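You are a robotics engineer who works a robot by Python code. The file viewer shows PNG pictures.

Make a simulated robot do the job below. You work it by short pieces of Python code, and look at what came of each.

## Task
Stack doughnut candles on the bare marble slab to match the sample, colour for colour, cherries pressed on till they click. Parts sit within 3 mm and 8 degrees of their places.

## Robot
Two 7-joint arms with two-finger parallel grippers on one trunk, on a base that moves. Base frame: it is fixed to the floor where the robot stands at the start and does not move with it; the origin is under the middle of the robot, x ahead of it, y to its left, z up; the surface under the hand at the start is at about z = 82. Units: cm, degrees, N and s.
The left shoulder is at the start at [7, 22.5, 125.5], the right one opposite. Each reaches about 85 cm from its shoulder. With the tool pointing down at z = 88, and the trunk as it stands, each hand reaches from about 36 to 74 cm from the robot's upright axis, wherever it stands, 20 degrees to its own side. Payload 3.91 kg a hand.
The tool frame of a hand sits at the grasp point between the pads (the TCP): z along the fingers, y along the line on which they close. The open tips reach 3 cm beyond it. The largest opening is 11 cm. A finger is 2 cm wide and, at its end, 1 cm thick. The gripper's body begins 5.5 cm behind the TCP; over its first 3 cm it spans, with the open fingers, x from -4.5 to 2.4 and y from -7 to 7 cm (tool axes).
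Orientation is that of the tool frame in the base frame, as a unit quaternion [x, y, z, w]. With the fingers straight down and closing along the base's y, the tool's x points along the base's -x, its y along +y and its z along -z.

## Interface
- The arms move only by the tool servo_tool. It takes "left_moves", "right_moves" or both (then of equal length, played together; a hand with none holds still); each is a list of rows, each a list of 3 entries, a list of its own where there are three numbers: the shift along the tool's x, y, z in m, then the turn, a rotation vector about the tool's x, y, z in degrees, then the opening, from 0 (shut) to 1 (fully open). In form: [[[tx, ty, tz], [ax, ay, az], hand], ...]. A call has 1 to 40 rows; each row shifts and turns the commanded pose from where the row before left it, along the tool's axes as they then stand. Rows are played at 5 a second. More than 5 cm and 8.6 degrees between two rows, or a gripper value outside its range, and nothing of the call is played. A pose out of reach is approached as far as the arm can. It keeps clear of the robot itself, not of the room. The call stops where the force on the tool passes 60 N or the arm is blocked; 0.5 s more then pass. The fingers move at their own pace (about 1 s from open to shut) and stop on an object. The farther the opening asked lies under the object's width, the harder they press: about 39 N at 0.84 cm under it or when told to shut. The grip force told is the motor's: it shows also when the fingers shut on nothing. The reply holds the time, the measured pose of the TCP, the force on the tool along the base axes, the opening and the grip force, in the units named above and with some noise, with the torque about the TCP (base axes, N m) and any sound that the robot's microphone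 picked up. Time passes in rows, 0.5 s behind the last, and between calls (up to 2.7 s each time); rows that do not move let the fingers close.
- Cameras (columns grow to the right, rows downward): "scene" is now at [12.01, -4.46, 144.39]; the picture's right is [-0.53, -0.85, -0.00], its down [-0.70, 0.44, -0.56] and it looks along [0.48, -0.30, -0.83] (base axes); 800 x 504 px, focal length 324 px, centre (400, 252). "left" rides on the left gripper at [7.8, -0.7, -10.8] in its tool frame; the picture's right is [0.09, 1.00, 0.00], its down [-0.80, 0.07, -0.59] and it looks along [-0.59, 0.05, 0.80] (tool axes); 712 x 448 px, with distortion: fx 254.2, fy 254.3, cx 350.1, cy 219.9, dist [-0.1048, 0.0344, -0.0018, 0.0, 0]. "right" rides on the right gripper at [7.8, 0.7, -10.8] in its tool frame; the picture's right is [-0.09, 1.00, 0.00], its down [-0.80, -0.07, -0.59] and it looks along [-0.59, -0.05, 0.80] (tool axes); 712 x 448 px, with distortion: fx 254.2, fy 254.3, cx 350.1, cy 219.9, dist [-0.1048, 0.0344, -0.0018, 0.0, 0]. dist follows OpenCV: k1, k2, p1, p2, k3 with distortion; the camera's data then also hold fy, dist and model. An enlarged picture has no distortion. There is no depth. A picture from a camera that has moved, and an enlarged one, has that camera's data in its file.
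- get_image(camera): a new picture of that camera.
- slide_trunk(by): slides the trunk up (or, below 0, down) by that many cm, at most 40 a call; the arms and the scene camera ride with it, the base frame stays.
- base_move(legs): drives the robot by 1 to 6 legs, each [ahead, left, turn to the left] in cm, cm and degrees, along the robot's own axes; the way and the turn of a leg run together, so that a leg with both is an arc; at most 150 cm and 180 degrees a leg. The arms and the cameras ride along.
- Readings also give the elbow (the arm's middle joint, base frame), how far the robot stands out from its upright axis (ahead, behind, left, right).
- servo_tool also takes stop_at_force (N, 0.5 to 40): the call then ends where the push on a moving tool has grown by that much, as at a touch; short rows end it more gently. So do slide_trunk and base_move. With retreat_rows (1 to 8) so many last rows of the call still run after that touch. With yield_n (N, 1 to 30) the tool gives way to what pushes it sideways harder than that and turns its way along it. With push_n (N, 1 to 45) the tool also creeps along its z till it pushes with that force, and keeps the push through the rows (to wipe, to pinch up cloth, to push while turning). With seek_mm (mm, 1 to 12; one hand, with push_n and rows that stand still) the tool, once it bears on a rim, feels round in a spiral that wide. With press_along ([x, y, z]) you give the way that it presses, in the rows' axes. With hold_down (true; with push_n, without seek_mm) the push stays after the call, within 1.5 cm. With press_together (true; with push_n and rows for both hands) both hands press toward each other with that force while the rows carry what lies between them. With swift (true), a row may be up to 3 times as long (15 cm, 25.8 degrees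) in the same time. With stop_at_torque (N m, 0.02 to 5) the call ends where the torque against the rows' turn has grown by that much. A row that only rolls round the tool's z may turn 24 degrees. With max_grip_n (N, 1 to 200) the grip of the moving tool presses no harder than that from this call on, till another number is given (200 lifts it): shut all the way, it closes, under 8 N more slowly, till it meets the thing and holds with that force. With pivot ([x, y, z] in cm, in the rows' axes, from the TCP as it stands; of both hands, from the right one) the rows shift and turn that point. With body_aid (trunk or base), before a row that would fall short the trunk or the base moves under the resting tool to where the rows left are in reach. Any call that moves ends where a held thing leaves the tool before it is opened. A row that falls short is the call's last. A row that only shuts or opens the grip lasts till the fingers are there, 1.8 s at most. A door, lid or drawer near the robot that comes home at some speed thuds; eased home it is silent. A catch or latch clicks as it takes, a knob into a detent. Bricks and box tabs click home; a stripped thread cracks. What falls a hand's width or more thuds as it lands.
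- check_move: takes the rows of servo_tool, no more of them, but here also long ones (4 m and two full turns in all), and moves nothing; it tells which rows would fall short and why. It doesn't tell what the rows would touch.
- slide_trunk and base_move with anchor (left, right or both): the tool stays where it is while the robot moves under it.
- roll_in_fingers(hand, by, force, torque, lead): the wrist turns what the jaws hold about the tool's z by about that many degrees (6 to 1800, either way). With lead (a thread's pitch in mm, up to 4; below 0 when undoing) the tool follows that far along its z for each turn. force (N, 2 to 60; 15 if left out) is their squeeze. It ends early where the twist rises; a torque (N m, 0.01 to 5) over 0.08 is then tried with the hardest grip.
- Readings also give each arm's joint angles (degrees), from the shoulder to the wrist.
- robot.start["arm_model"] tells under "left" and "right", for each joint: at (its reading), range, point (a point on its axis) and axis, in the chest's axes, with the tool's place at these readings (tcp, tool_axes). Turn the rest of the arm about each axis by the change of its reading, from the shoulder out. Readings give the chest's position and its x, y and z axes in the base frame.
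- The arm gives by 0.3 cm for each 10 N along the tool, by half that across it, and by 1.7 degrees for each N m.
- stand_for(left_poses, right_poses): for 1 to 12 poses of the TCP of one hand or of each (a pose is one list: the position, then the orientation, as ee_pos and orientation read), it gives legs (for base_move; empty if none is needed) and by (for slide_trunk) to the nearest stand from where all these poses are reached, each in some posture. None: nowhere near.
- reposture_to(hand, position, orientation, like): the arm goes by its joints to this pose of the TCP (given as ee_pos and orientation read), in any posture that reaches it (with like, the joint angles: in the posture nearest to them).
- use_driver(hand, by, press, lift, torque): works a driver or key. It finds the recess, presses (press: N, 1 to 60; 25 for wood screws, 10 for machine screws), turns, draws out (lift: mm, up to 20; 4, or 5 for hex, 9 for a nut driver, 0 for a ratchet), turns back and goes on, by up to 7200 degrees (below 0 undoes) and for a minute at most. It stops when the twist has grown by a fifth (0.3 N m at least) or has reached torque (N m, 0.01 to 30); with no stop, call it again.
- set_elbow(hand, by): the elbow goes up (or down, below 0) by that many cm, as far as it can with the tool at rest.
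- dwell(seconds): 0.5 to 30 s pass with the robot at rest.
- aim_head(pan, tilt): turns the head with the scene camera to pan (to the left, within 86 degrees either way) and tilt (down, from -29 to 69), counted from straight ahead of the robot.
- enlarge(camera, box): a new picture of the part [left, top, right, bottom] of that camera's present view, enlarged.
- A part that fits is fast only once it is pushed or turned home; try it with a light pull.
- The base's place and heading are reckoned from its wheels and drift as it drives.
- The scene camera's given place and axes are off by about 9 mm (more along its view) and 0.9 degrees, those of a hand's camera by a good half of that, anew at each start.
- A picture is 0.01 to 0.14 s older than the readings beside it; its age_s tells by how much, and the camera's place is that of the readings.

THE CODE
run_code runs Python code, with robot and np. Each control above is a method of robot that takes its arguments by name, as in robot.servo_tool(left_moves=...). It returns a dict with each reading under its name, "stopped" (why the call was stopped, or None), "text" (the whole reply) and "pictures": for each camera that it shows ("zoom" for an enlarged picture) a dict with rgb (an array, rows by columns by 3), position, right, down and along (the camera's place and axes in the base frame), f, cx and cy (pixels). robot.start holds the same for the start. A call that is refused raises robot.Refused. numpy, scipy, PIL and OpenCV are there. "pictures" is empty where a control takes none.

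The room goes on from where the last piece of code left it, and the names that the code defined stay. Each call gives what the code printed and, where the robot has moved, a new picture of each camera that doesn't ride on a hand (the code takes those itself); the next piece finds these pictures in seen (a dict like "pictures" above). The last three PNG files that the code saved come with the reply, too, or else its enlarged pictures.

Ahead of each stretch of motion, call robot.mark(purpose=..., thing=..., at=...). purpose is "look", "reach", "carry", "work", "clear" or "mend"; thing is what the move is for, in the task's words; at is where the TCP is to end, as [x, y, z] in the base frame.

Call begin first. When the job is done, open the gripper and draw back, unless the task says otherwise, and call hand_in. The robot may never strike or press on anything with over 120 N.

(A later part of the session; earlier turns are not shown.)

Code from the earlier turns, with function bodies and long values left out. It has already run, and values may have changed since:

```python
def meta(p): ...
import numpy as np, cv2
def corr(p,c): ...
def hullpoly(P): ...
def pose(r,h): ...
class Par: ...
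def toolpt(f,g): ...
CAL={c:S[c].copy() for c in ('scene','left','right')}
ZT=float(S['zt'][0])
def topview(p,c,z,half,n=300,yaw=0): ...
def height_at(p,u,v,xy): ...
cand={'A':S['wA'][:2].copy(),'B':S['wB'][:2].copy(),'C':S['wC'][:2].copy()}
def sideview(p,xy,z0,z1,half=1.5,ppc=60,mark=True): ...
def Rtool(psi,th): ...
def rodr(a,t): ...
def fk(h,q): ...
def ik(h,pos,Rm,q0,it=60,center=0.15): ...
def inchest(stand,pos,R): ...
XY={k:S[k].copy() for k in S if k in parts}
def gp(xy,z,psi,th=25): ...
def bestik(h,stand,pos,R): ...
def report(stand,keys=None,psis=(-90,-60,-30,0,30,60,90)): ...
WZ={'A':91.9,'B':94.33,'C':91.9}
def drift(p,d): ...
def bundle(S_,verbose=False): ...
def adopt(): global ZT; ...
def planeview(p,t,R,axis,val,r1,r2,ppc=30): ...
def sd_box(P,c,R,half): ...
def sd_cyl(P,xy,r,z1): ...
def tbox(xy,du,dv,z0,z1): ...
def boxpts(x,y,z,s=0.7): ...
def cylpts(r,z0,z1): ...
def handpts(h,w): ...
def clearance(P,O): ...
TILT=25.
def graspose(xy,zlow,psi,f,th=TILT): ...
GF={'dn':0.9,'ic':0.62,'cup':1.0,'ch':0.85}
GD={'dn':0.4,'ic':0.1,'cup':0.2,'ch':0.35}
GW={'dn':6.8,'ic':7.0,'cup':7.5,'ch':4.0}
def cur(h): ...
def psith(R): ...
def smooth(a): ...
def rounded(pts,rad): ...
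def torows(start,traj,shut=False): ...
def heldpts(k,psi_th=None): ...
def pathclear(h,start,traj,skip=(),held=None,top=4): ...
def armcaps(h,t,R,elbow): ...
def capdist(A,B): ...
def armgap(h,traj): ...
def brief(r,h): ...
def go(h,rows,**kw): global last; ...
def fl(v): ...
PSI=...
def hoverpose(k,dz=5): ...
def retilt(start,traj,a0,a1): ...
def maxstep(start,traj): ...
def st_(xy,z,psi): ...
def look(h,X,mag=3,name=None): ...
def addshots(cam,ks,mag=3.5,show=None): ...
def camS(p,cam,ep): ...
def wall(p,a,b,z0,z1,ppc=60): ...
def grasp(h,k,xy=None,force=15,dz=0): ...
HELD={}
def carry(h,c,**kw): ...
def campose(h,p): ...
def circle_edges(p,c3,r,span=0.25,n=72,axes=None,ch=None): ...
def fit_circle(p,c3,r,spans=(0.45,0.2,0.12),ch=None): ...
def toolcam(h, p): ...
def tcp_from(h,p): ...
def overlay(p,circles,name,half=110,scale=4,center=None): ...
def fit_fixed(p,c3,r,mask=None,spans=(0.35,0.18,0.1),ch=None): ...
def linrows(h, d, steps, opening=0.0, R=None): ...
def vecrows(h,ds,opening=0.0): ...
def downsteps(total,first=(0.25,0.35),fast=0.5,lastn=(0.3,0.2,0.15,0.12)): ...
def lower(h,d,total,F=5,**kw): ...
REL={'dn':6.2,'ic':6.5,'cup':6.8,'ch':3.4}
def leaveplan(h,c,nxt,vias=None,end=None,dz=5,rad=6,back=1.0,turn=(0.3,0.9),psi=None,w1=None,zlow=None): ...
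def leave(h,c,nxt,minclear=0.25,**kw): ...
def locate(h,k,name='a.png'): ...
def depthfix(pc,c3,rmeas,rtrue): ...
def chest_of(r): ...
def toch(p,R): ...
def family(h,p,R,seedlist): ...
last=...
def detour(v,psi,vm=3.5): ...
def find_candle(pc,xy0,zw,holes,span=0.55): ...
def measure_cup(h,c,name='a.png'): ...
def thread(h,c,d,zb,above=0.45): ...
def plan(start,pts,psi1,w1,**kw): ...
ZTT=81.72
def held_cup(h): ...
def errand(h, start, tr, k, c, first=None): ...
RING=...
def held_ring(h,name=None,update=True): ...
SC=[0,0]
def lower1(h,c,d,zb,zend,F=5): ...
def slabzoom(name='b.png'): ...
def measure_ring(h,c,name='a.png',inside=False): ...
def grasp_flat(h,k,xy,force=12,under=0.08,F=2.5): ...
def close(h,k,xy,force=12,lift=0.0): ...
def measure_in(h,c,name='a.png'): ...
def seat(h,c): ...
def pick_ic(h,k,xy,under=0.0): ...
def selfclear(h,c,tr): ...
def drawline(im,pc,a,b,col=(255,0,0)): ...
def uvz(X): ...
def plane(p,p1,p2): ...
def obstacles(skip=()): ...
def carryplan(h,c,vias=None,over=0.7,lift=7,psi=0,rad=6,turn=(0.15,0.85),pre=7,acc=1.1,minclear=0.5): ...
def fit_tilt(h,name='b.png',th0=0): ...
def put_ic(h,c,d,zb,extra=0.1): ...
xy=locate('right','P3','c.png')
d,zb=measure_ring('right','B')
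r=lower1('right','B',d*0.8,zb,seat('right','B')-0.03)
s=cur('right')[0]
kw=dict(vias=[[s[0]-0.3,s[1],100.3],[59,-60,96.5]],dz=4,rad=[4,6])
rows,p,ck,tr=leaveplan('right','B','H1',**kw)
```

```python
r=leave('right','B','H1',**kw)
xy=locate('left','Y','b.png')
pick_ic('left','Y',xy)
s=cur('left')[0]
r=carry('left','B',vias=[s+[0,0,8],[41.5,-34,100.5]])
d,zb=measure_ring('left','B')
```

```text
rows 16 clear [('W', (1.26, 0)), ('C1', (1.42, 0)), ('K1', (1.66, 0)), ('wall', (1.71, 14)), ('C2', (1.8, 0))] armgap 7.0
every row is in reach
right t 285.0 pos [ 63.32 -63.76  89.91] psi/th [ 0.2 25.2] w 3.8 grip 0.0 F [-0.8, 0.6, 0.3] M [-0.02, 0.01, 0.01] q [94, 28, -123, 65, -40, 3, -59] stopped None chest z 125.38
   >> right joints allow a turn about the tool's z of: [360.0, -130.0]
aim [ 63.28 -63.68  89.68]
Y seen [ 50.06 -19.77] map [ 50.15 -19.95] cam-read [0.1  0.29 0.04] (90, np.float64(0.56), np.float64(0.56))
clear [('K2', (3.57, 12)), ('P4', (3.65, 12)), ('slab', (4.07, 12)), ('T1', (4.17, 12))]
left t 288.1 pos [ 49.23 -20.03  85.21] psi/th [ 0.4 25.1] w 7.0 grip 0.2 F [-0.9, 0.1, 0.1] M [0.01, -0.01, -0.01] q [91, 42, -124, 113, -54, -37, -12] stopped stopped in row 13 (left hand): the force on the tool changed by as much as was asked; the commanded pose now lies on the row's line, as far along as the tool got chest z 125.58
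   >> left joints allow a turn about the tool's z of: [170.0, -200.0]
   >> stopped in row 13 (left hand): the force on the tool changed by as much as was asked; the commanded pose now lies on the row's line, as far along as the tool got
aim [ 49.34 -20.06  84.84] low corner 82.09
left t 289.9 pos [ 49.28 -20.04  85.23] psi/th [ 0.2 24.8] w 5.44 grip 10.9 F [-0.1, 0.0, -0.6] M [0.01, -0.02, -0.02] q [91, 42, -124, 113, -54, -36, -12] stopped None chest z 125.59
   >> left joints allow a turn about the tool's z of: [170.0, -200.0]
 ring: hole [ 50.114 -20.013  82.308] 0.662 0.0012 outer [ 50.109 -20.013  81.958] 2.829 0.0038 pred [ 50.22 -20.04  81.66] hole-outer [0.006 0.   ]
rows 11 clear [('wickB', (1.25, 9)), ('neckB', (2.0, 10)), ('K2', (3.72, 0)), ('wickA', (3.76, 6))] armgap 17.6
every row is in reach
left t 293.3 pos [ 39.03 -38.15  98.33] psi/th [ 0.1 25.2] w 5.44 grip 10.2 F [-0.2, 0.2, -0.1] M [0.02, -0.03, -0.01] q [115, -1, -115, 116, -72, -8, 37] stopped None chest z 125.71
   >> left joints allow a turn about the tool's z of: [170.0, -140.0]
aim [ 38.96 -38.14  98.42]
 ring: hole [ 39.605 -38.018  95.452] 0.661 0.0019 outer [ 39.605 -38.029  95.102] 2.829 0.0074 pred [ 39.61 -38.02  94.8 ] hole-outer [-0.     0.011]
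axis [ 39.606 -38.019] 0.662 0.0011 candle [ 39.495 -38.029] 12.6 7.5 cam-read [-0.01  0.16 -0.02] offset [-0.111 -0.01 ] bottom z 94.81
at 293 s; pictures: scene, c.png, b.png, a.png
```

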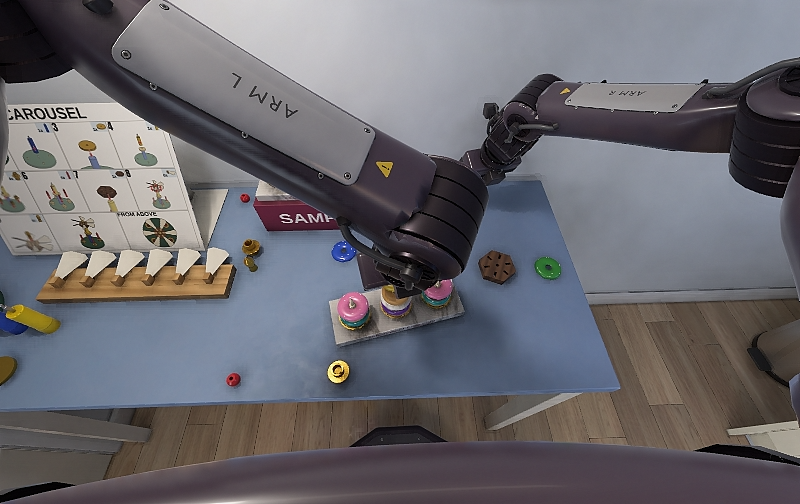

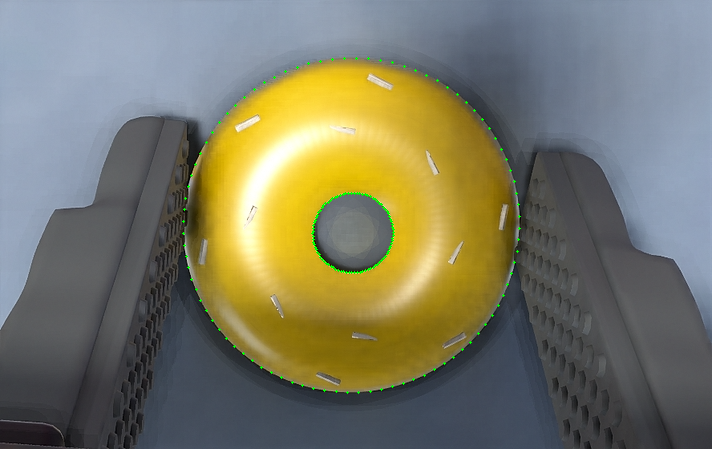

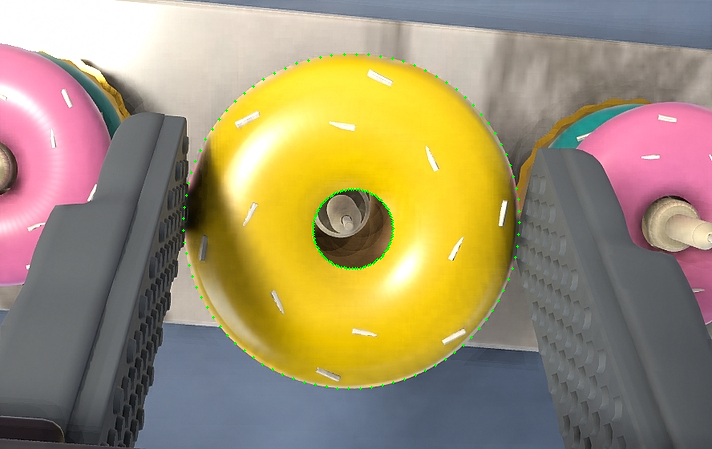

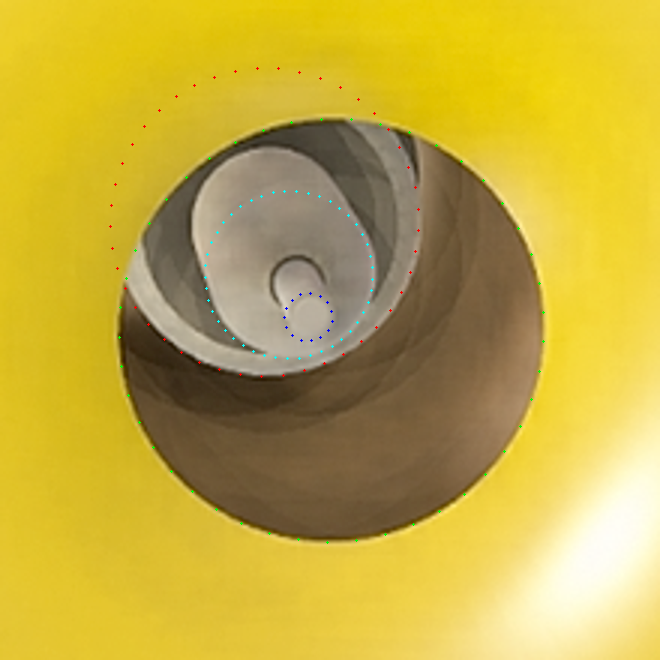

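```python
r=put_ic('left','B',d*0.65,zb,extra=0.05);hc2,x=fit_tilt('left')
s=cur('left')[0]
for psi in (0,-20,-40,-60,30):
    PSI['H3']=psi;kw=dict(vias=[[s[0]-0.2,s[1],100.0],[39,-25,97],[36,-13,91.5]],dz=3,rad=[3.5,6,6])
    rows,p,ck,tr=leaveplan('left','B','H3',**kw)
    g=graspose(XY['H3'],ZTT+0.6,psi,GF['ch']);R=Rtool(psi,TILT);pc_=graspose(cand['A'],WZ['A']+1.3,0,GF['ch'])
    t2=plan((g,R,5),[g+[0,0,3],[37,-17,92],[38.5,-26,97.5],pc_],0,5,rad=5)
    ch=tr+[(g,R,5)]+t2
    if len(ch)>40: ch=ch[::2]
    print(psi,len(ch),robot.check_move(left_moves=torows(cur('left'),ch))['text'][:150])
```

```text
left t 294.6 pos [ 38.83 -38.22  94.91] psi/th [ 0.1 25.2] w 5.44 grip 10.6 F [-0.5, 0.4, 0.6] M [0.02, -0.02, 0.01] q [111, -3, -119, 114, -70, -13, 38] stopped None chest z 125.71
   >> left joints allow a turn about the tool's z of: [130.0, -140.0]
hole shift [-0.     0.003] 71 candle [ 39.52 -38.18] 17.8 7.1 cam-read [0.12 0.05 0.14] offset [-0.021  0.02 ] bottom z 91.47
seat 90.22 second [-0.011  0.016]
left t 296.6 pos [ 38.93 -38.1   93.82] psi/th [-0.1 25.3] w 5.44 grip 10.7 F [0.1, -2.6, 1.1] M [-0.07, -0.01, -0.01] q [110, -4, -120, 114, -69, -14, 37] stopped None chest z 125.6
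   >> left joints allow a turn about the tool's z of: [130.0, -140.0]
bottom now [ 39.53 -38.14  90.31]
pitch(front down +) [-2.331 -0.032  0.023] res 1.16 hole [ 39.52  -37.994  91.044] n [-0.04  0.    1.  ]
rows 14 clear [('P3', (0.63, 0)), ('wickB', (1.63, 3)), ('H3', (1.81, 12)), ('wickA', (2.13, 5)), ('neckB', (2.49, 3))] armgap 17.8
left hand would fall short: row 12, 13 (row 12: joint 4, 5 at its end (1 is at the shoulder); short by 0.9 cm and 0.0 degrees; the last pose is in reach with the trunk moved by 5.0 cm; with body_aid the robot looks for a place from which the rows are in reach)
0 25 left hand would fall short: row 11, 12 (row 11: joint 4, 5 at its end (1 is at the shoulder); short by 0.7 cm and 0.0 degrees; another posture of the 
rows 14 clear [('P3', (0.63, 0)), ('wickB', (1.65, 3)), ('H3', (1.81, 12)), ('wickA', (2.17, 5)), ('neckB', (2.5, 3))] armgap 17.8
left hand would fall short: row 10 (row 10: joint 4, 5 at its end (1 is at the shoulder); short by 1.1 cm and 1.0 degrees; another posture of the arm reaches the last pose; with body_aid the robot looks for a place from which the rows are in reach)
-20 25 left hand would fall short: row 10 (row 10: joint 4, 5 at its end (1 is at the shoulder); short by 3.8 cm and 3.0 degrees; another posture of the arm 
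rows 15 clear [('P3', (0.62, 0)), ('wickB', (1.73, 4)), ('H3', (1.81, 13)), ('wickA', (2.25, 6)), ('W', (2.45, 0))] armgap 17.8
every row is in reach
-40 27 every row is in reach
rows 20 clear [('P3', (0.61, 0)), ('wickB', (1.73, 5)), ('H3', (1.81, 18)), ('W', (2.29, 0)), ('wickA', (2.39, 8))] armgap 18.0
every row is in reach
-60 36 every row is in reach
rows 14 clear [('P3', (0.63, 0)), ('wickB', (1.65, 3)), ('H3', (1.81, 12)), ('wickA', (2.09, 6)), ('W', (2.49, 0))] armgap 17.8
every row is in reach
30 25 every row is in reach
at 297 s; pictures: scene, a.png, c.png, b.png
```

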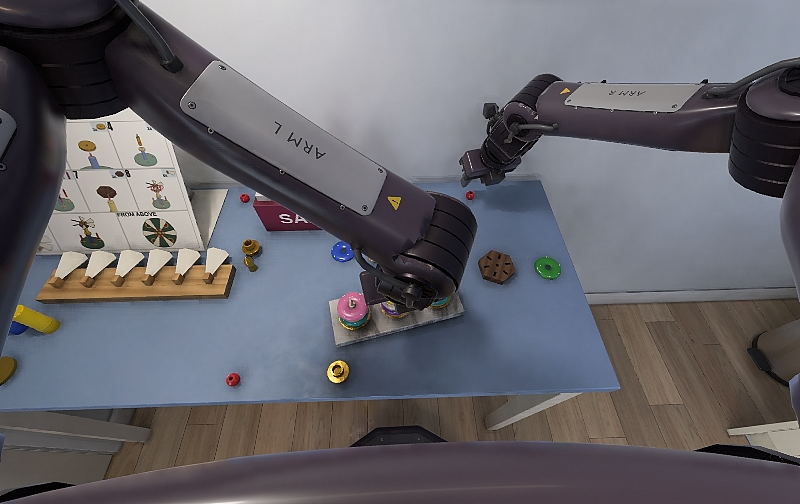

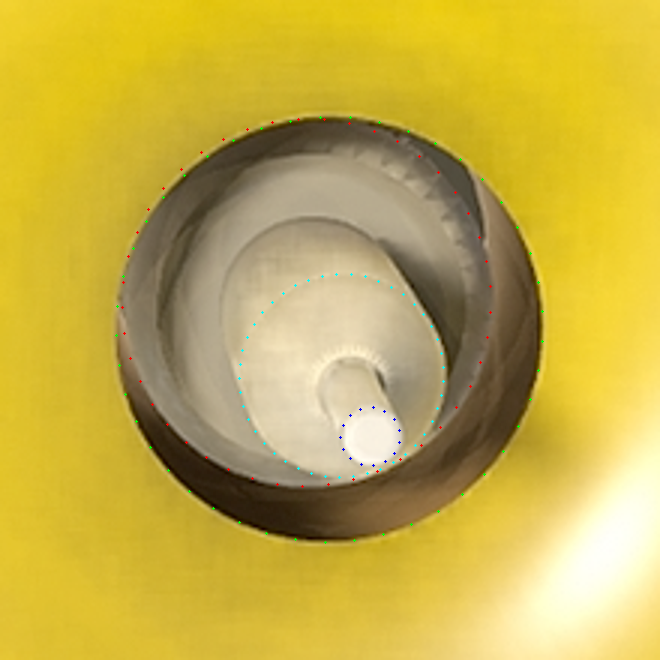

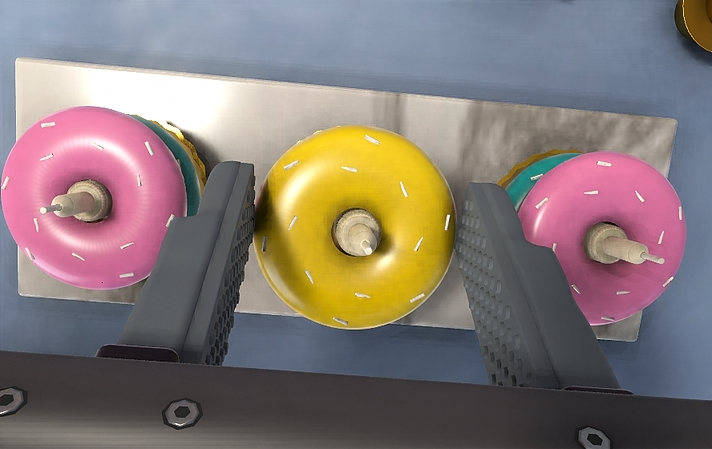

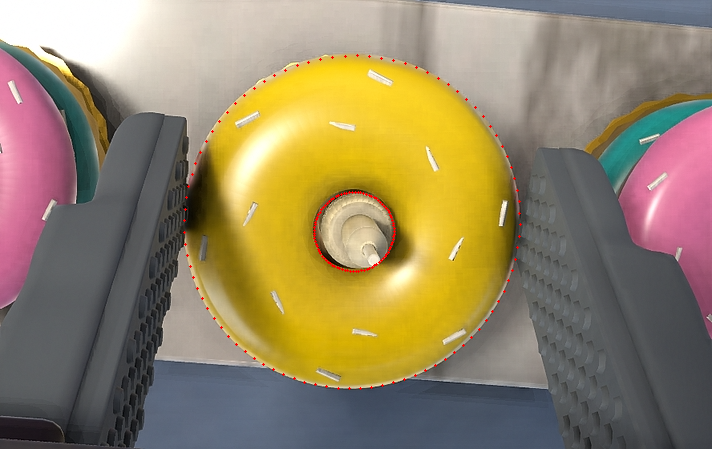

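```python
PSI['H3']=-40;kw=dict(vias=[[s[0]-0.2,s[1],100.0],[39,-25,97],[36,-13,91.5]],dz=3,rad=[3.5,6,6])
r=leave('left','B','H3',**kw)
zz=slabzoom('c.png')
xy=locate('right','H1','a.png');print(xy)
z=look('right',[*XY['H1'],ZT+1],10,'b.png');print(meta(z))
```

```text
rows 15 clear [('P3', (0.62, 0)), ('wickB', (1.73, 4)), ('H3', (1.81, 13)), ('wickA', (2.25, 6)), ('W', (2.45, 0))] armgap 17.8
every row is in reach
left t 304.2 pos [33.18 -6.8  88.85] psi/th [-39.9  24.8] w 3.96 grip 0.2 F [1.0, 0.0, 0.0] M [0.02, -0.06, 0.01] q [-53, 37, 33, 141, -66, -33, -121] stopped None chest z 125.63
   >> left joints allow a turn about the tool's z of: [50.0, -290.0]
aim [33.36 -6.76 88.68]
H1 seen [ 63.89 -63.74] map [ 64.18 -63.68] cam-read [ 0.13 -0.01  0.06] (90, np.float64(0.13), np.float64(0.14))
[ 63.7646661 -63.7331362]
{'position': [65.74, -64.31, 102.94], 'right': [-0.0792, -0.9962, -0.0351], 'down': [-0.9774, 0.0706, 0.1996], 'along': [-0.1964, 0.0501, -0.9792], 'f': 2522.3, 'cx': 361.7, 'cy': 527.2, 'age_s': 0.028}
at 304 s; pictures: scene, c.png, a.png, b.png
```

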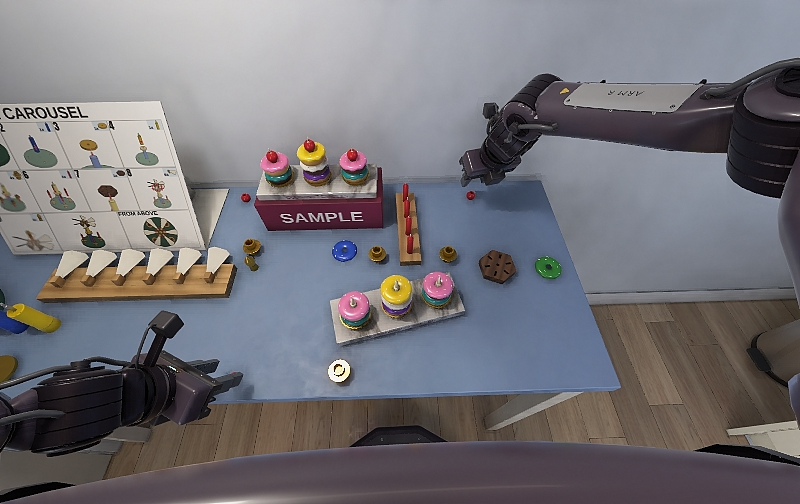

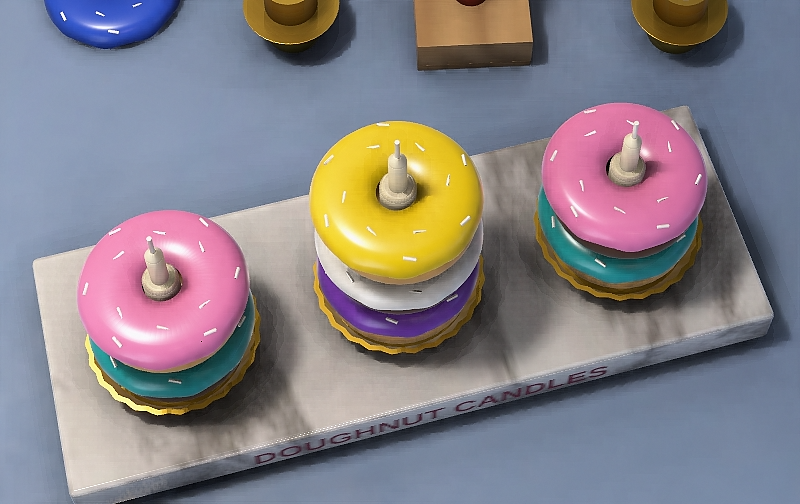

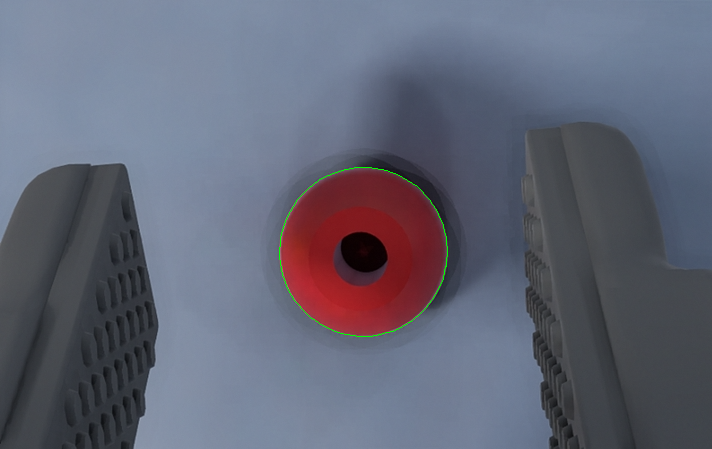

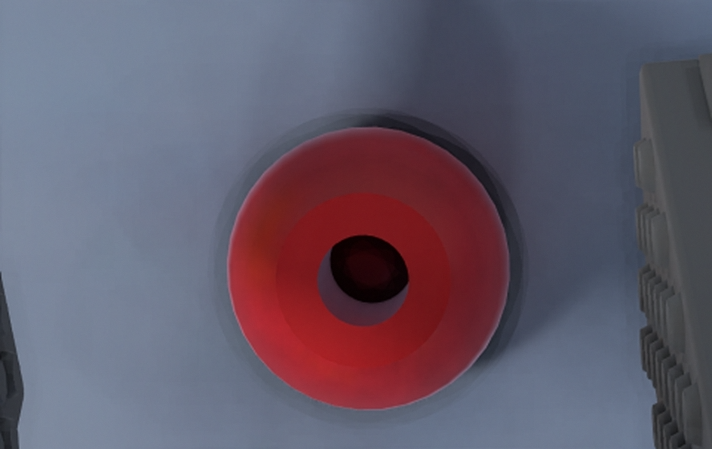

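```python
RING['ch']=dict(zh=2.03,rh=0.325,zo=1.03,ro=1.1)
def cherry_fit(h,base_guess_t,name='a.png'):
    # returns top-hole centre and equator centre in the tool frame
    t,R=pose(last,h);z=look(h,t+R.apply(base_guess_t)+[0,0,1],8);pc=corr(z,CAL[h]);t_,R_=tcp_from(h,z);hb=t_+R_.apply(base_guess_t)
    oc,orr,e,Q=fit_circle(pc,hb+[0,0,1.03],1.1,spans=(0.35,0.15,0.06),ch=[-0.8,0.4,0.4])
    oc=depthfix(pc,oc,orr,1.105) if abs(orr-1.105)<0.03 and False else oc
    tc,n1,n2=fit_fixed(pc,oc+[0,0,1.0],0.325,spans=(0.35,0.2,0.12),ch=[1,-0.5,-0.5])
    overlay(pc,[(oc,orr,(0,255,0)),(tc,0.325,(0,255,255)),(tc,0.62,(255,255,0)),(tc-[0,0,2.0]+2*np.r_[oc[:2]-tc[:2],0],0.325,(0,0,255))],name,half=190,scale=2)
    print('cherry: equator',np.round(oc,3),round(orr,3),round(e,4),'top',np.round(tc,3),n1,n2,'lean deg',np.round(np.degrees(tc[:2]-oc[:2]),1),'tool',np.round(R_.inv().apply(oc-t_),3))
    return pc,t_,R_,oc,tc
def around(h,k,xy):
    p=graspose(xy,ZTT+GD['ch'],PSI[k],GF['ch']);s=cur(h);s=(s[0],s[1],GW['ch'])
    tr=plan(s,[[p[0],p[1],p[2]+(s[0][2]-p[2])*0.45],p],PSI[k],GW['ch'],rad=2,turn=(0,0.6),acc=0.5)
    print('clear',pathclear(h,s,tr,skip=(k,)));rows=torows(s,tr);ck=robot.check_move(**{h+'_moves':rows})['text'];assert ck=='every row is in reach',ck
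    robot.mark(purpose="reach",thing="cherry",at=fl(p));r=go(h,rows);print('aim',np.round(p,2))
    t,R=pose(r,h);return R.inv().apply(np.array([*xy,ZTT])-t)
bt=around('right','H1',xy)
pc,t_,R_,oc,tc=cherry_fit('right',bt)
```

```text
clear [('wall', (1.89, 0)), ('rrack', (10.14, 5)), ('hexa', (10.33, 5)), ('slab', (15.8, 5))]
right t 305.9 pos [ 62.97 -63.84  85.44] psi/th [ 0.2 25.2] w 3.8 grip 0.2 F [0.6, 0.3, -0.3] M [-0.01, 0.01, 0.02] q [88, 26, -123, 60, -36, 2, -60] stopped None chest z 125.63
   >> right joints allow a turn about the tool's z of: [360.0, -130.0]
aim [ 62.86 -63.73  85.44]
cherry: equator [ 63.963 -63.674  82.635] 1.087 0.0064 top [ 63.975 -63.683  83.635] 90 90 lean deg [ 0.7 -0.5] tool [-0.253 -0.037  2.853]
at 306 s; pictures: scene, a.png
```

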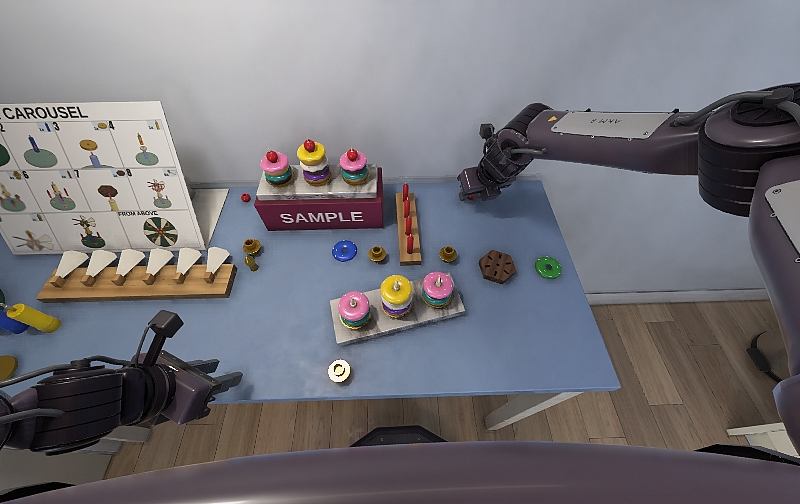

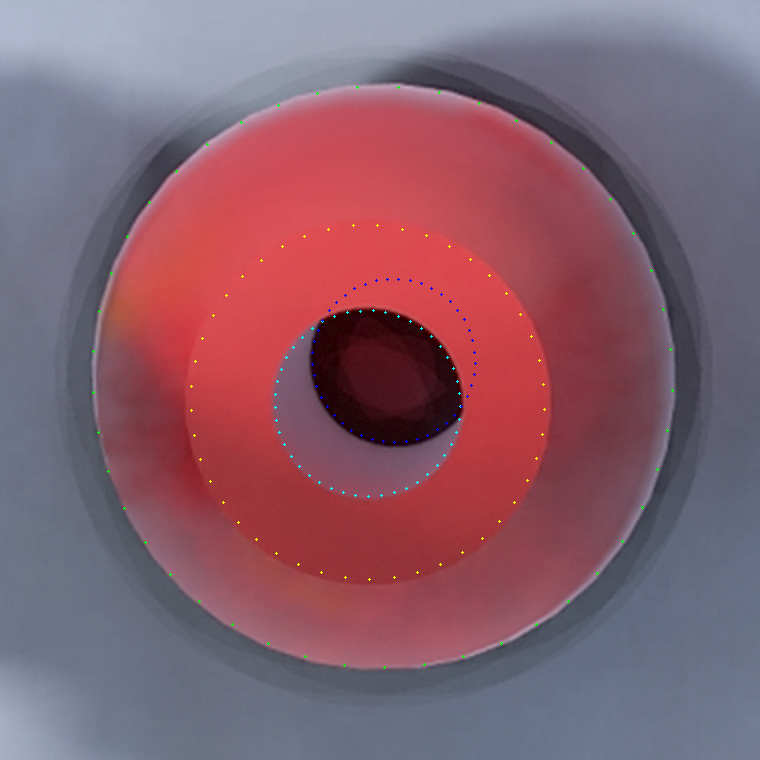

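```python
def close_cherry(h,k,bt,dy=0.0,force=32):
    pre=[[[0,dy/100,0],[0,0,0],GW['ch']/11]] if abs(dy)>0.07 else []
    r=go(h,pre+[[[0,0,0],[0,0,0],0.0]],max_grip_n=force);assert 1.85<r[h+'_width']<2.3
    pc,t_,R_,oc,tc=cherry_fit(h,bt*[1,0,1],'b.png')
    HELD[h]=dict(k=k,base=R_.inv().apply(oc-[0,0,1.03]-t_),up=R_.inv().apply([0,0,1]));return oc,tc
oc,tc=close_cherry('right','H1',bt)
assert np.abs(tc[:2]-oc[:2]).max()<0.05
s=cur('right')[0]
r=carry('right','C',vias=[s+[-1,0,7],[42,-48.5,98.3]],over=0.6)
pc,t_,R_,oc,tc=cherry_fit('right',HELD['right']['base'])
t,R=pose(last,'right');zw_=look('right',oc,1.9,'c.png');print(t_-t)
```

```text
right t 306.8 pos [ 63.02 -63.83  85.49] psi/th [ 0.2 25. ] w 2.07 grip 24.0 F [-0.1, 0.7, 0.2] M [0.03, 0.01, -0.03] q [88, 25, -123, 60, -36, 3, -60] stopped None chest z 125.63
   >> right joints allow a turn about the tool's z of: [360.0, -130.0]
cherry: equator [ 63.953 -63.712  82.732] 1.089 0.0073 top [ 63.967 -63.72   83.732] 90 90 lean deg [ 0.8 -0.5] tool [-0.272 -0.018  2.843]
rows 13 clear [('wickC', (0.6, 12)), ('neckC', (1.5, 12)), ('wall', (1.99, 0)), ('stemC', (3.4, 12))] armgap 28.4
every row is in reach
right t 310.5 pos [ 38.56 -46.11  95.9 ] psi/th [-0.3 25.2] w 2.02 grip 30.5 F [0.0, -0.2, -0.3] M [-0.02, -0.01, 0.03] q [105, 34, -117, 129, -63, -26, -12] stopped None chest z 125.6
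   >> right joints allow a turn about the tool's z of: [190.0, -170.0]
aim [ 38.45 -46.18  96.1 ]
cherry: equator [ 39.576 -45.995  93.418] 1.047 0.0044 top [ 39.606 -46.043  94.418] 90 90 lean deg [ 1.7 -2.8] tool [-0.293 -0.051  2.833]
[0.07565443 0.05854316 0.20692173]
at 311 s; pictures: scene, b.png, a.png, c.png
```

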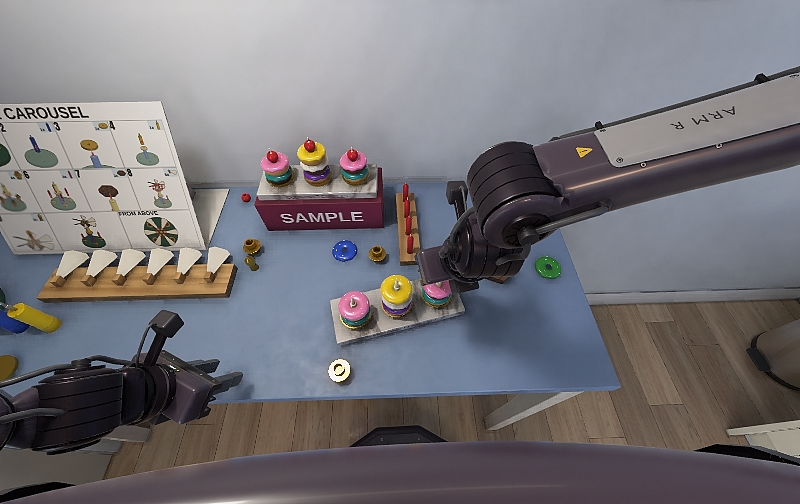

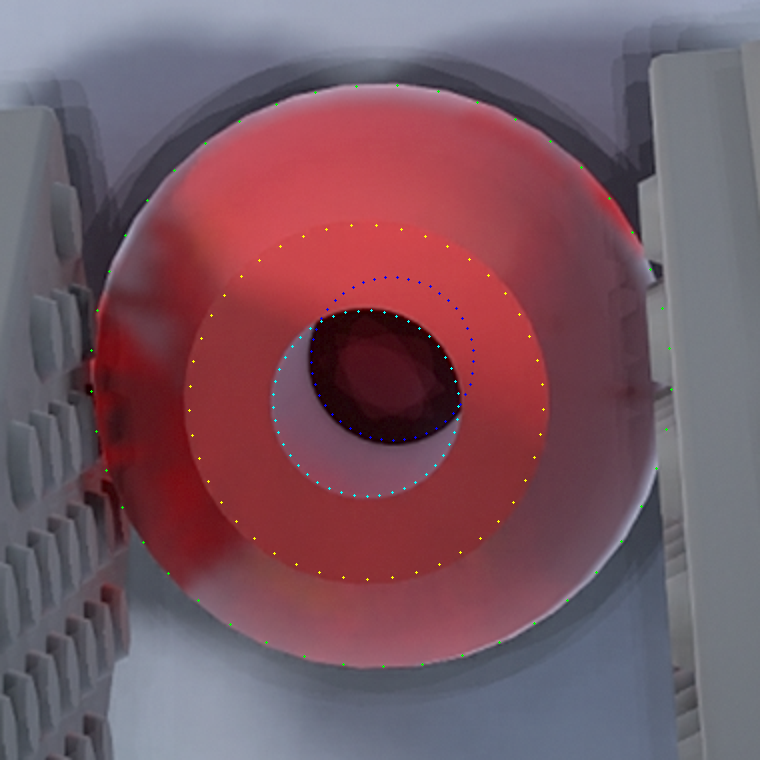

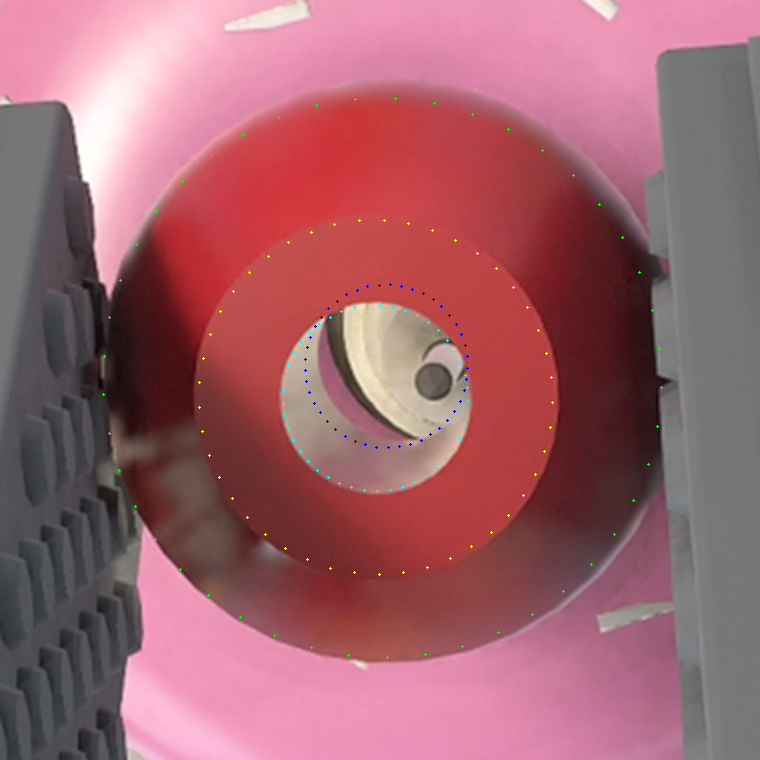

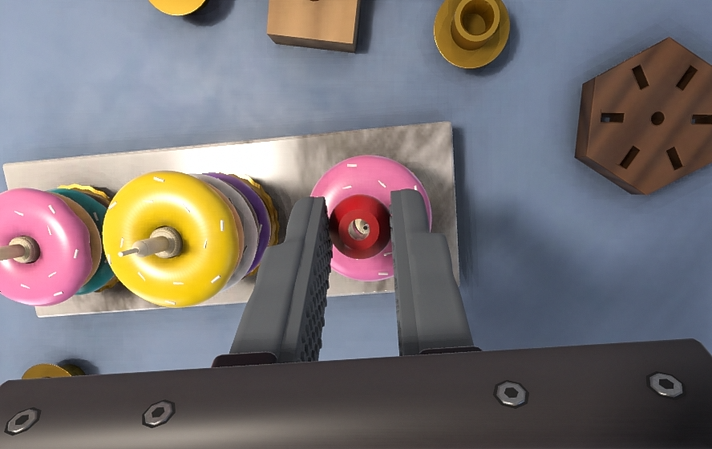

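```python
def measure_ch(h,c,name='a.png',span=0.45):
    t,R=pose(last,h);hb=t+R.apply(HELD[h]['base']);z=look(h,hb+[0,0,1.5],10);pc=corr(z,CAL[h]);t_,R_=tcp_from(h,z);hb=t_+R_.apply(HELD[h]['base'])
    tc,n1,n2=fit_fixed(pc,hb+[0,0,1.93],0.33,spans=(0.2,0.1),ch=[0.6,-0.6,-0.6])
    zw=WZ[c]+(t_[2]-t[2])/2
    holes=[(tc,0.315)]+([(tc-[0,0,1.9],0.315)] if hb[2]>zw-0.3 else [])
    xy,s1,s2=find_candle(pc,tc[:2],zw,holes,span=span)
    overlay(pc,[(tc,0.33,(0,255,0)),(tc-[0,0,1.9],0.33,(255,0,255)),([*xy,zw-2.93],0.6,(255,0,0)),([*xy,zw],0.08,(0,0,255)),([*xy,zw-1.2],0.3,(0,255,255))],name,half=110,scale=3)
    d=xy-tc[:2];zb=(hb[2]+t[2]+R.apply(HELD[h]['base'])[2])/2
    print('top',np.round(tc,3),n1,'moved',np.round(tc[:2]-hb[:2],3),'candle',np.round(xy,3),round(s1,1),round(s2,1),'cam-read',np.round(t_-t,2),'offset',np.round(d,3),'bottom z',round(zb,2));SC[:]=s1,s2
    return d,zb
d,zb=measure_ch('right','C')
```

```text
top [ 39.597 -46.036  94.318] 90 moved [-0.009 -0.015] candle [ 39.426 -46.1  ] 10.5 3.5 cam-read [0.08 0.06 0.21] offset [-0.171 -0.065] bottom z 92.28
at 311 s; pictures: a.png
```

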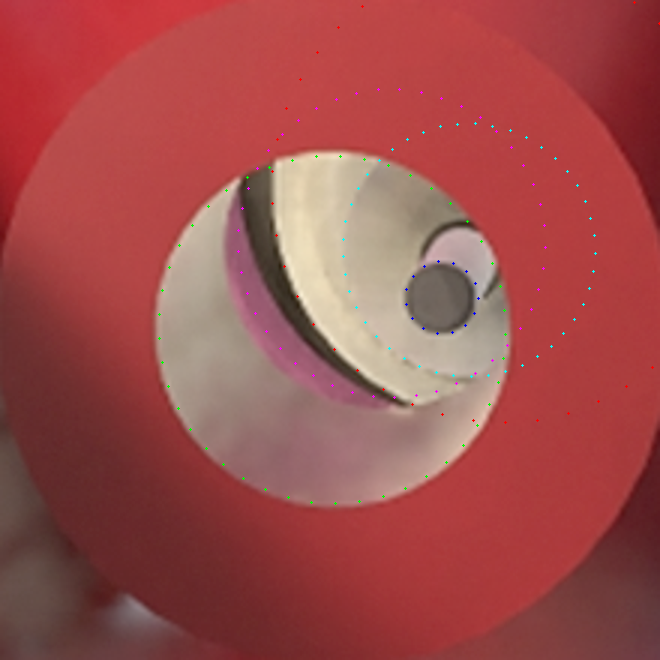

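```python
def over_wick(h,c,d,zb):
    dz=(WZ[c]-0.7)-zb
    robot.mark(purpose="carry",thing="cherry",at=fl(cur(h)[0]+[d[0],d[1],seat(h,c)-zb]))
    return go(h,vecrows(h,[[d[0]*.7,d[1]*.7,dz*.15],[d[0]*.3,d[1]*.3,dz*.35],[0,0,dz*.35],[0,0,dz*.15]]))
d0=d.copy();r=over_wick('right','C',d*0.85,zb)
d,zb=measure_ch('right','C',span=0.25)
```

```text
right t 311.8 pos [ 38.41 -46.05  94.62] psi/th [-0.3 25.2] w 2.02 grip 30.5 F [0.3, 0.5, -0.2] M [0.02, 0.0, -0.01] q [103, 34, -118, 128, -62, -28, -12] stopped None chest z 125.6
   >> right joints allow a turn about the tool's z of: [190.0, -170.0]
top [ 39.43  -46.157  93.05 ] 90 moved [-0.006 -0.013] candle [ 39.471 -46.256] 12.9 4.3 cam-read [ 0.06 -0.12  0.22] offset [ 0.041 -0.099] bottom z 91.01
at 312 s; pictures: scene, a.png
```

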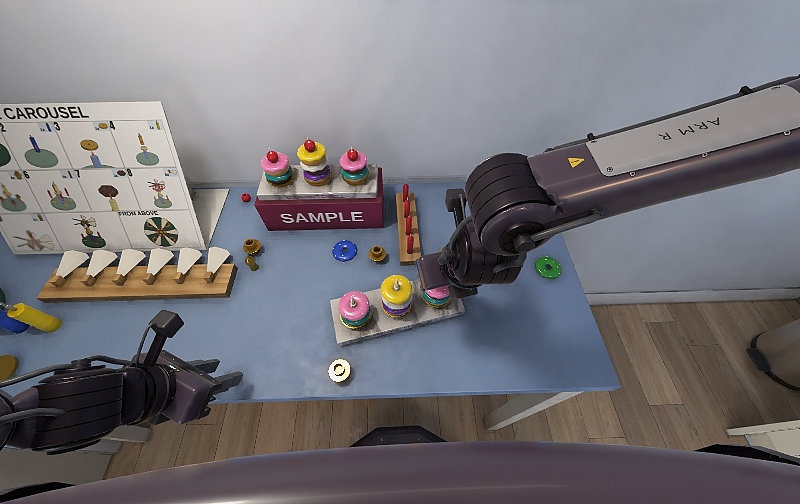

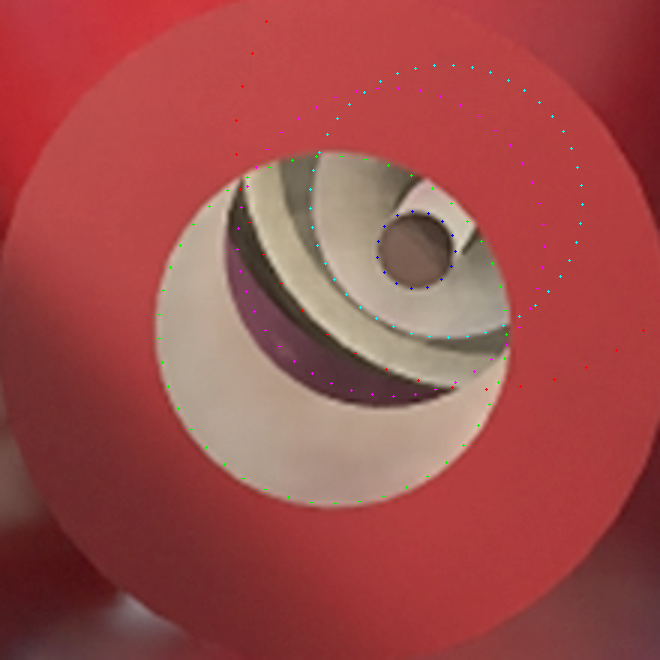

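```python
r=lower('right',d*0.7,zb-seat('right','C'),F=6,first=(0.15,0.2,0.25),lastn=(0.25,0.2,0.15,0.12))
print(r['text'].split('\n')[-3:])
d_,zb=measure_ch('right','C',span=0.15)
```

```text
right t 314.0 pos [ 38.37 -46.12  92.81] psi/th [-0.2 25.1] w 2.02 grip 29.7 F [0.5, -0.2, 1.0] M [0.01, 0.0, 0.0] q [100, 33, -120, 126, -59, -31, -15] stopped None chest z 125.6
   >> right joints allow a turn about the tool's z of: [190.0, -170.0]
bottom now [ 39.33 -46.09  89.09]
['chest position: [0.67, -28.69, 125.6]', 'chest axes: [[0.9765, -0.2154, -0.0023], [0.2154, 0.9765, -0.0008], [0.0024, 0.0003, 1.0]]', 'head pan, tilt: [-2.1, 56.1]']
top [ 39.509 -46.094  91.14 ] 90 moved [-0.008 -0.011] candle [ 39.475 -46.071] 11.4 4.6 cam-read [0.18 0.02 0.12] offset [-0.034  0.023] bottom z 89.15
at 314 s; pictures: scene, a.png
```

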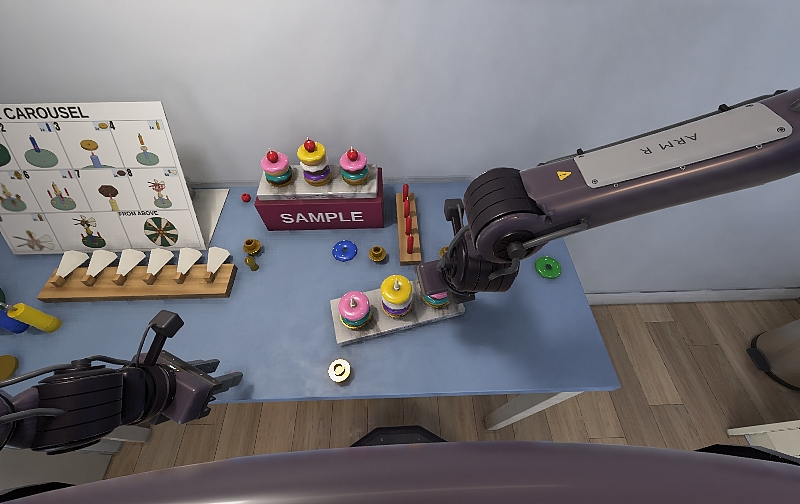

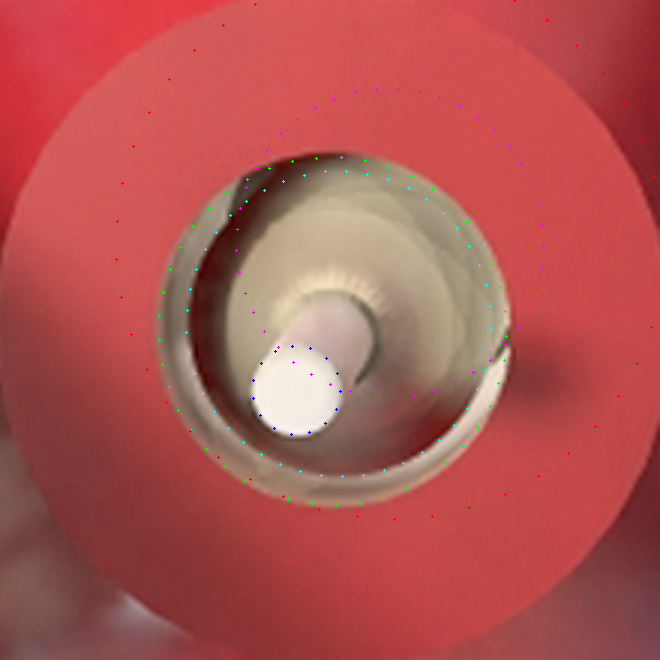

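```python
robot.mark(purpose="work",thing="cherry",at=fl(cur('right')[0]+[0,0,-0.3]))
r=go('right',vecrows('right',[[0,0,-0.1]]*8),stop_at_force=18)
d_,zb=measure_ch('right','C',span=0.15)
print([k for k in r if not k.startswith(('left','right'))])
```

```text
right t 315.8 pos [ 38.35 -46.13  92.6 ] psi/th [-0.5 25.5] w 2.02 grip 30.3 F [-2.5, -2.4, 14.6] M [-0.06, -0.07, -0.02] q [100, 33, -120, 126, -59, -32, -15] stopped None chest z 125.7
   >> right joints allow a turn about the tool's z of: [200.0, -170.0]
   >> heard: snap
top [ 39.382 -46.088  90.858] 90 moved [-0.011 -0.003] candle [ 39.383 -46.087] 11.6 4.5 cam-read [0.05 0.03 0.04] offset [0.001 0.001] bottom z 88.91
['stopped', 'text', 'clock', 'trunk travel left (down, up)', 'robot x, y, heading', 'stands out', 'chest position', 'chest axes', 'head pan, tilt', 'heard', 'pictures']
at 316 s; pictures: scene, a.png
```

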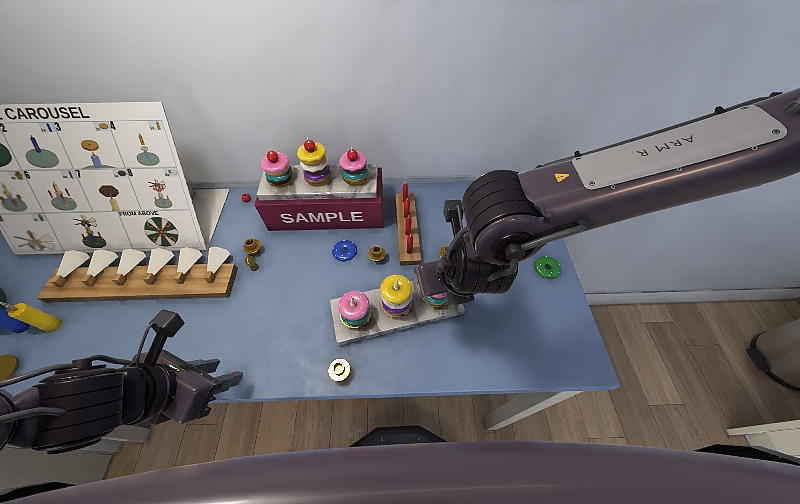

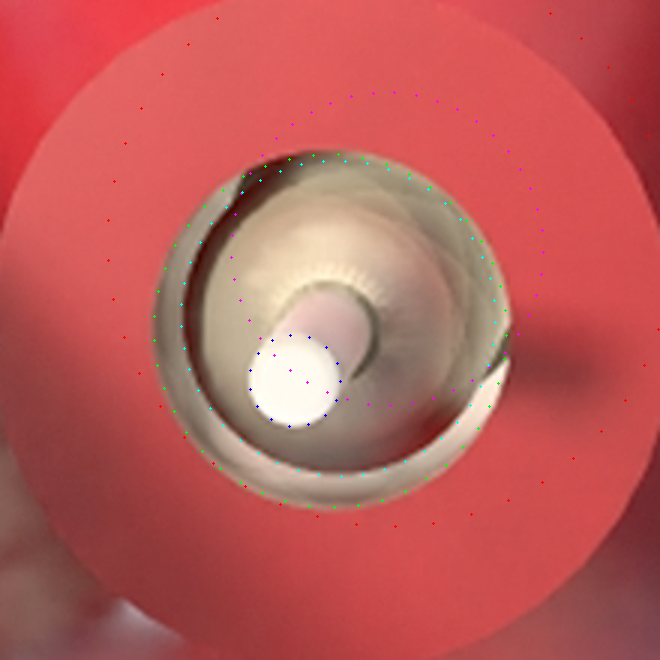

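```python
def pulltest(h):
    F0=last[h+'_force'][2];up=(F0+2.0)/28.
    robot.mark(purpose="work",thing="cherry",at=fl(cur(h)[0]))
    z0=last[h+'_ee_pos'][2];r=go(h,vecrows(h,[[0,0,up*f] for f in (0.35,0.3,0.2,0.15)]+[[0,0,0]]*2),stop_at_force=float(F0+4));print('rose',round(r[h+'_ee_pos'][2]-z0,2),'of',round(up,2));return r
r=pulltest('right')
```

```text
right t 317.2 pos [ 38.38 -46.14  92.61] psi/th [-0.4 25.2] w 2.02 grip 30.8 F [-3.0, -0.4, 1.9] M [-0.13, -0.01, 0.02] q [100, 33, -120, 126, -59, -31, -15] stopped None chest z 125.57
   >> right joints allow a turn about the tool's z of: [200.0, -170.0]
rose 0.01 of 0.59
at 317 s; pictures: scene
```

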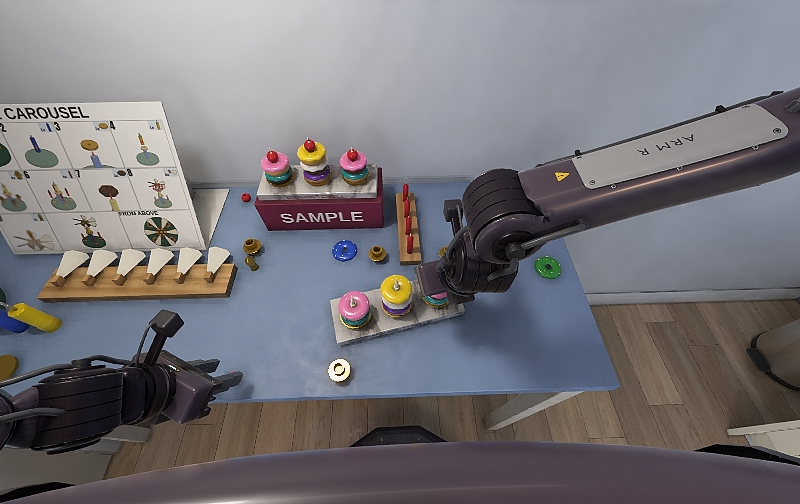

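```python
z0=last['right_ee_pos'][2]
r=go('right',vecrows('right',[[0,0,0.08],[0,0,0.07],[0,0,0.06],[0,0,0],[0,0,0]]),stop_at_force=6);print(r['right_ee_pos'][2]-z0)
d_,zb=measure_ch('right','C',span=0.15)
```

```text
right t 318.4 pos [ 38.38 -46.13  92.61] psi/th [-0.5 25.1] w 2.02 grip 30.8 F [-1.1, -1.0, -4.4] M [-0.16, 0.01, 0.01] q [100, 33, -119, 126, -60, -31, -14] stopped None chest z 125.62
   >> right joints allow a turn about the tool's z of: [190.0, -170.0]
0.0
top [ 39.382 -46.221  90.979] 90 moved [-0.002 -0.008] candle [ 39.374 -46.205] 11.3 4.1 cam-read [ 0.05 -0.09  0.16] offset [-0.009  0.017] bottom z 88.97
at 318 s; pictures: scene, a.png
```

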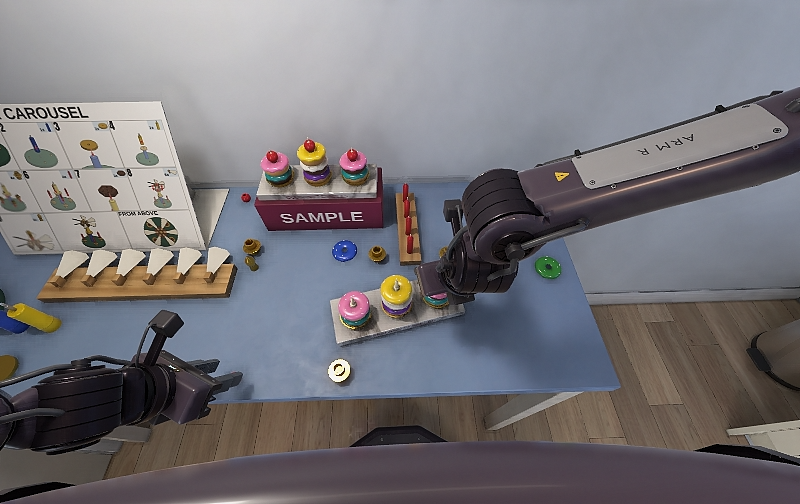

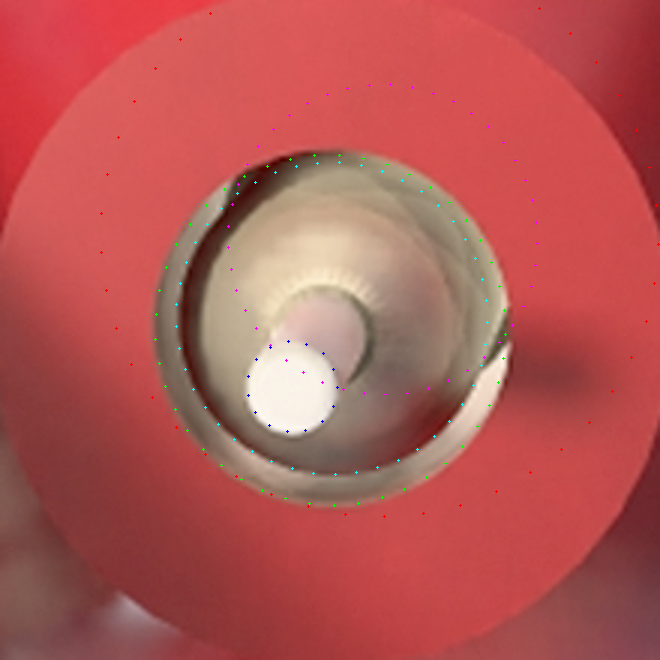

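```python
REL['ch']=3.8
s=cur('right')[0]
r=leave('right','C',None,vias=[[s[0]-0.8,s[1],98.5]],end=[38,-66,99],psi=0,w1=11,rad=4)
zz=slabzoom('c.png')
xy=locate('left','H3','b.png')
s=cur('left');g=graspose(xy,ZTT+0.6,-40,GF['ch']);R=Rtool(-40,TILT);pc_=graspose(cand['A'],WZ['A']+1.2,0,GF['ch'])
t2=plan((g,R,5),[g+[0,0,3],[38,-17,92],[38.5,-26,97.5],pc_],0,5,rad=5)
ch=[(g+[0,0,x],R,4) for x in (2,1,0)]+t2+[(pc_-[0,0,x],Rtool(0,TILT),4) for x in (1,2,3,4)]
print(robot.check_move(left_moves=torows(s,ch))['text'][:200])
```

```text
rows 11 clear [('K1', (1.2, 0)), ('C2', (1.35, 0)), ('neckC', (1.59, 0)), ('wickC', (1.78, 1)), ('stemC', (1.79, 0))] armgap 28.3
every row is in reach
right t 323.1 pos [ 38.08 -66.16  98.99] psi/th [ 0.5 25.2] w 11.01 grip 0.0 F [-0.6, 0.1, 0.5] M [0.02, -0.01, 0.0] q [112, 79, -120, 127, -59, -15, -59] stopped None chest z 125.84
   >> right joints allow a turn about the tool's z of: [230.0, -110.0]
aim [ 38. -66.  99.]
H3 seen [34.06 -7.24] map [34.05 -7.34] cam-read [0.1  0.19 0.21] (90, np.float64(0.1), np.float64(0.16))
every row is in reach
at 323 s; pictures: scene, c.png, b.png
```

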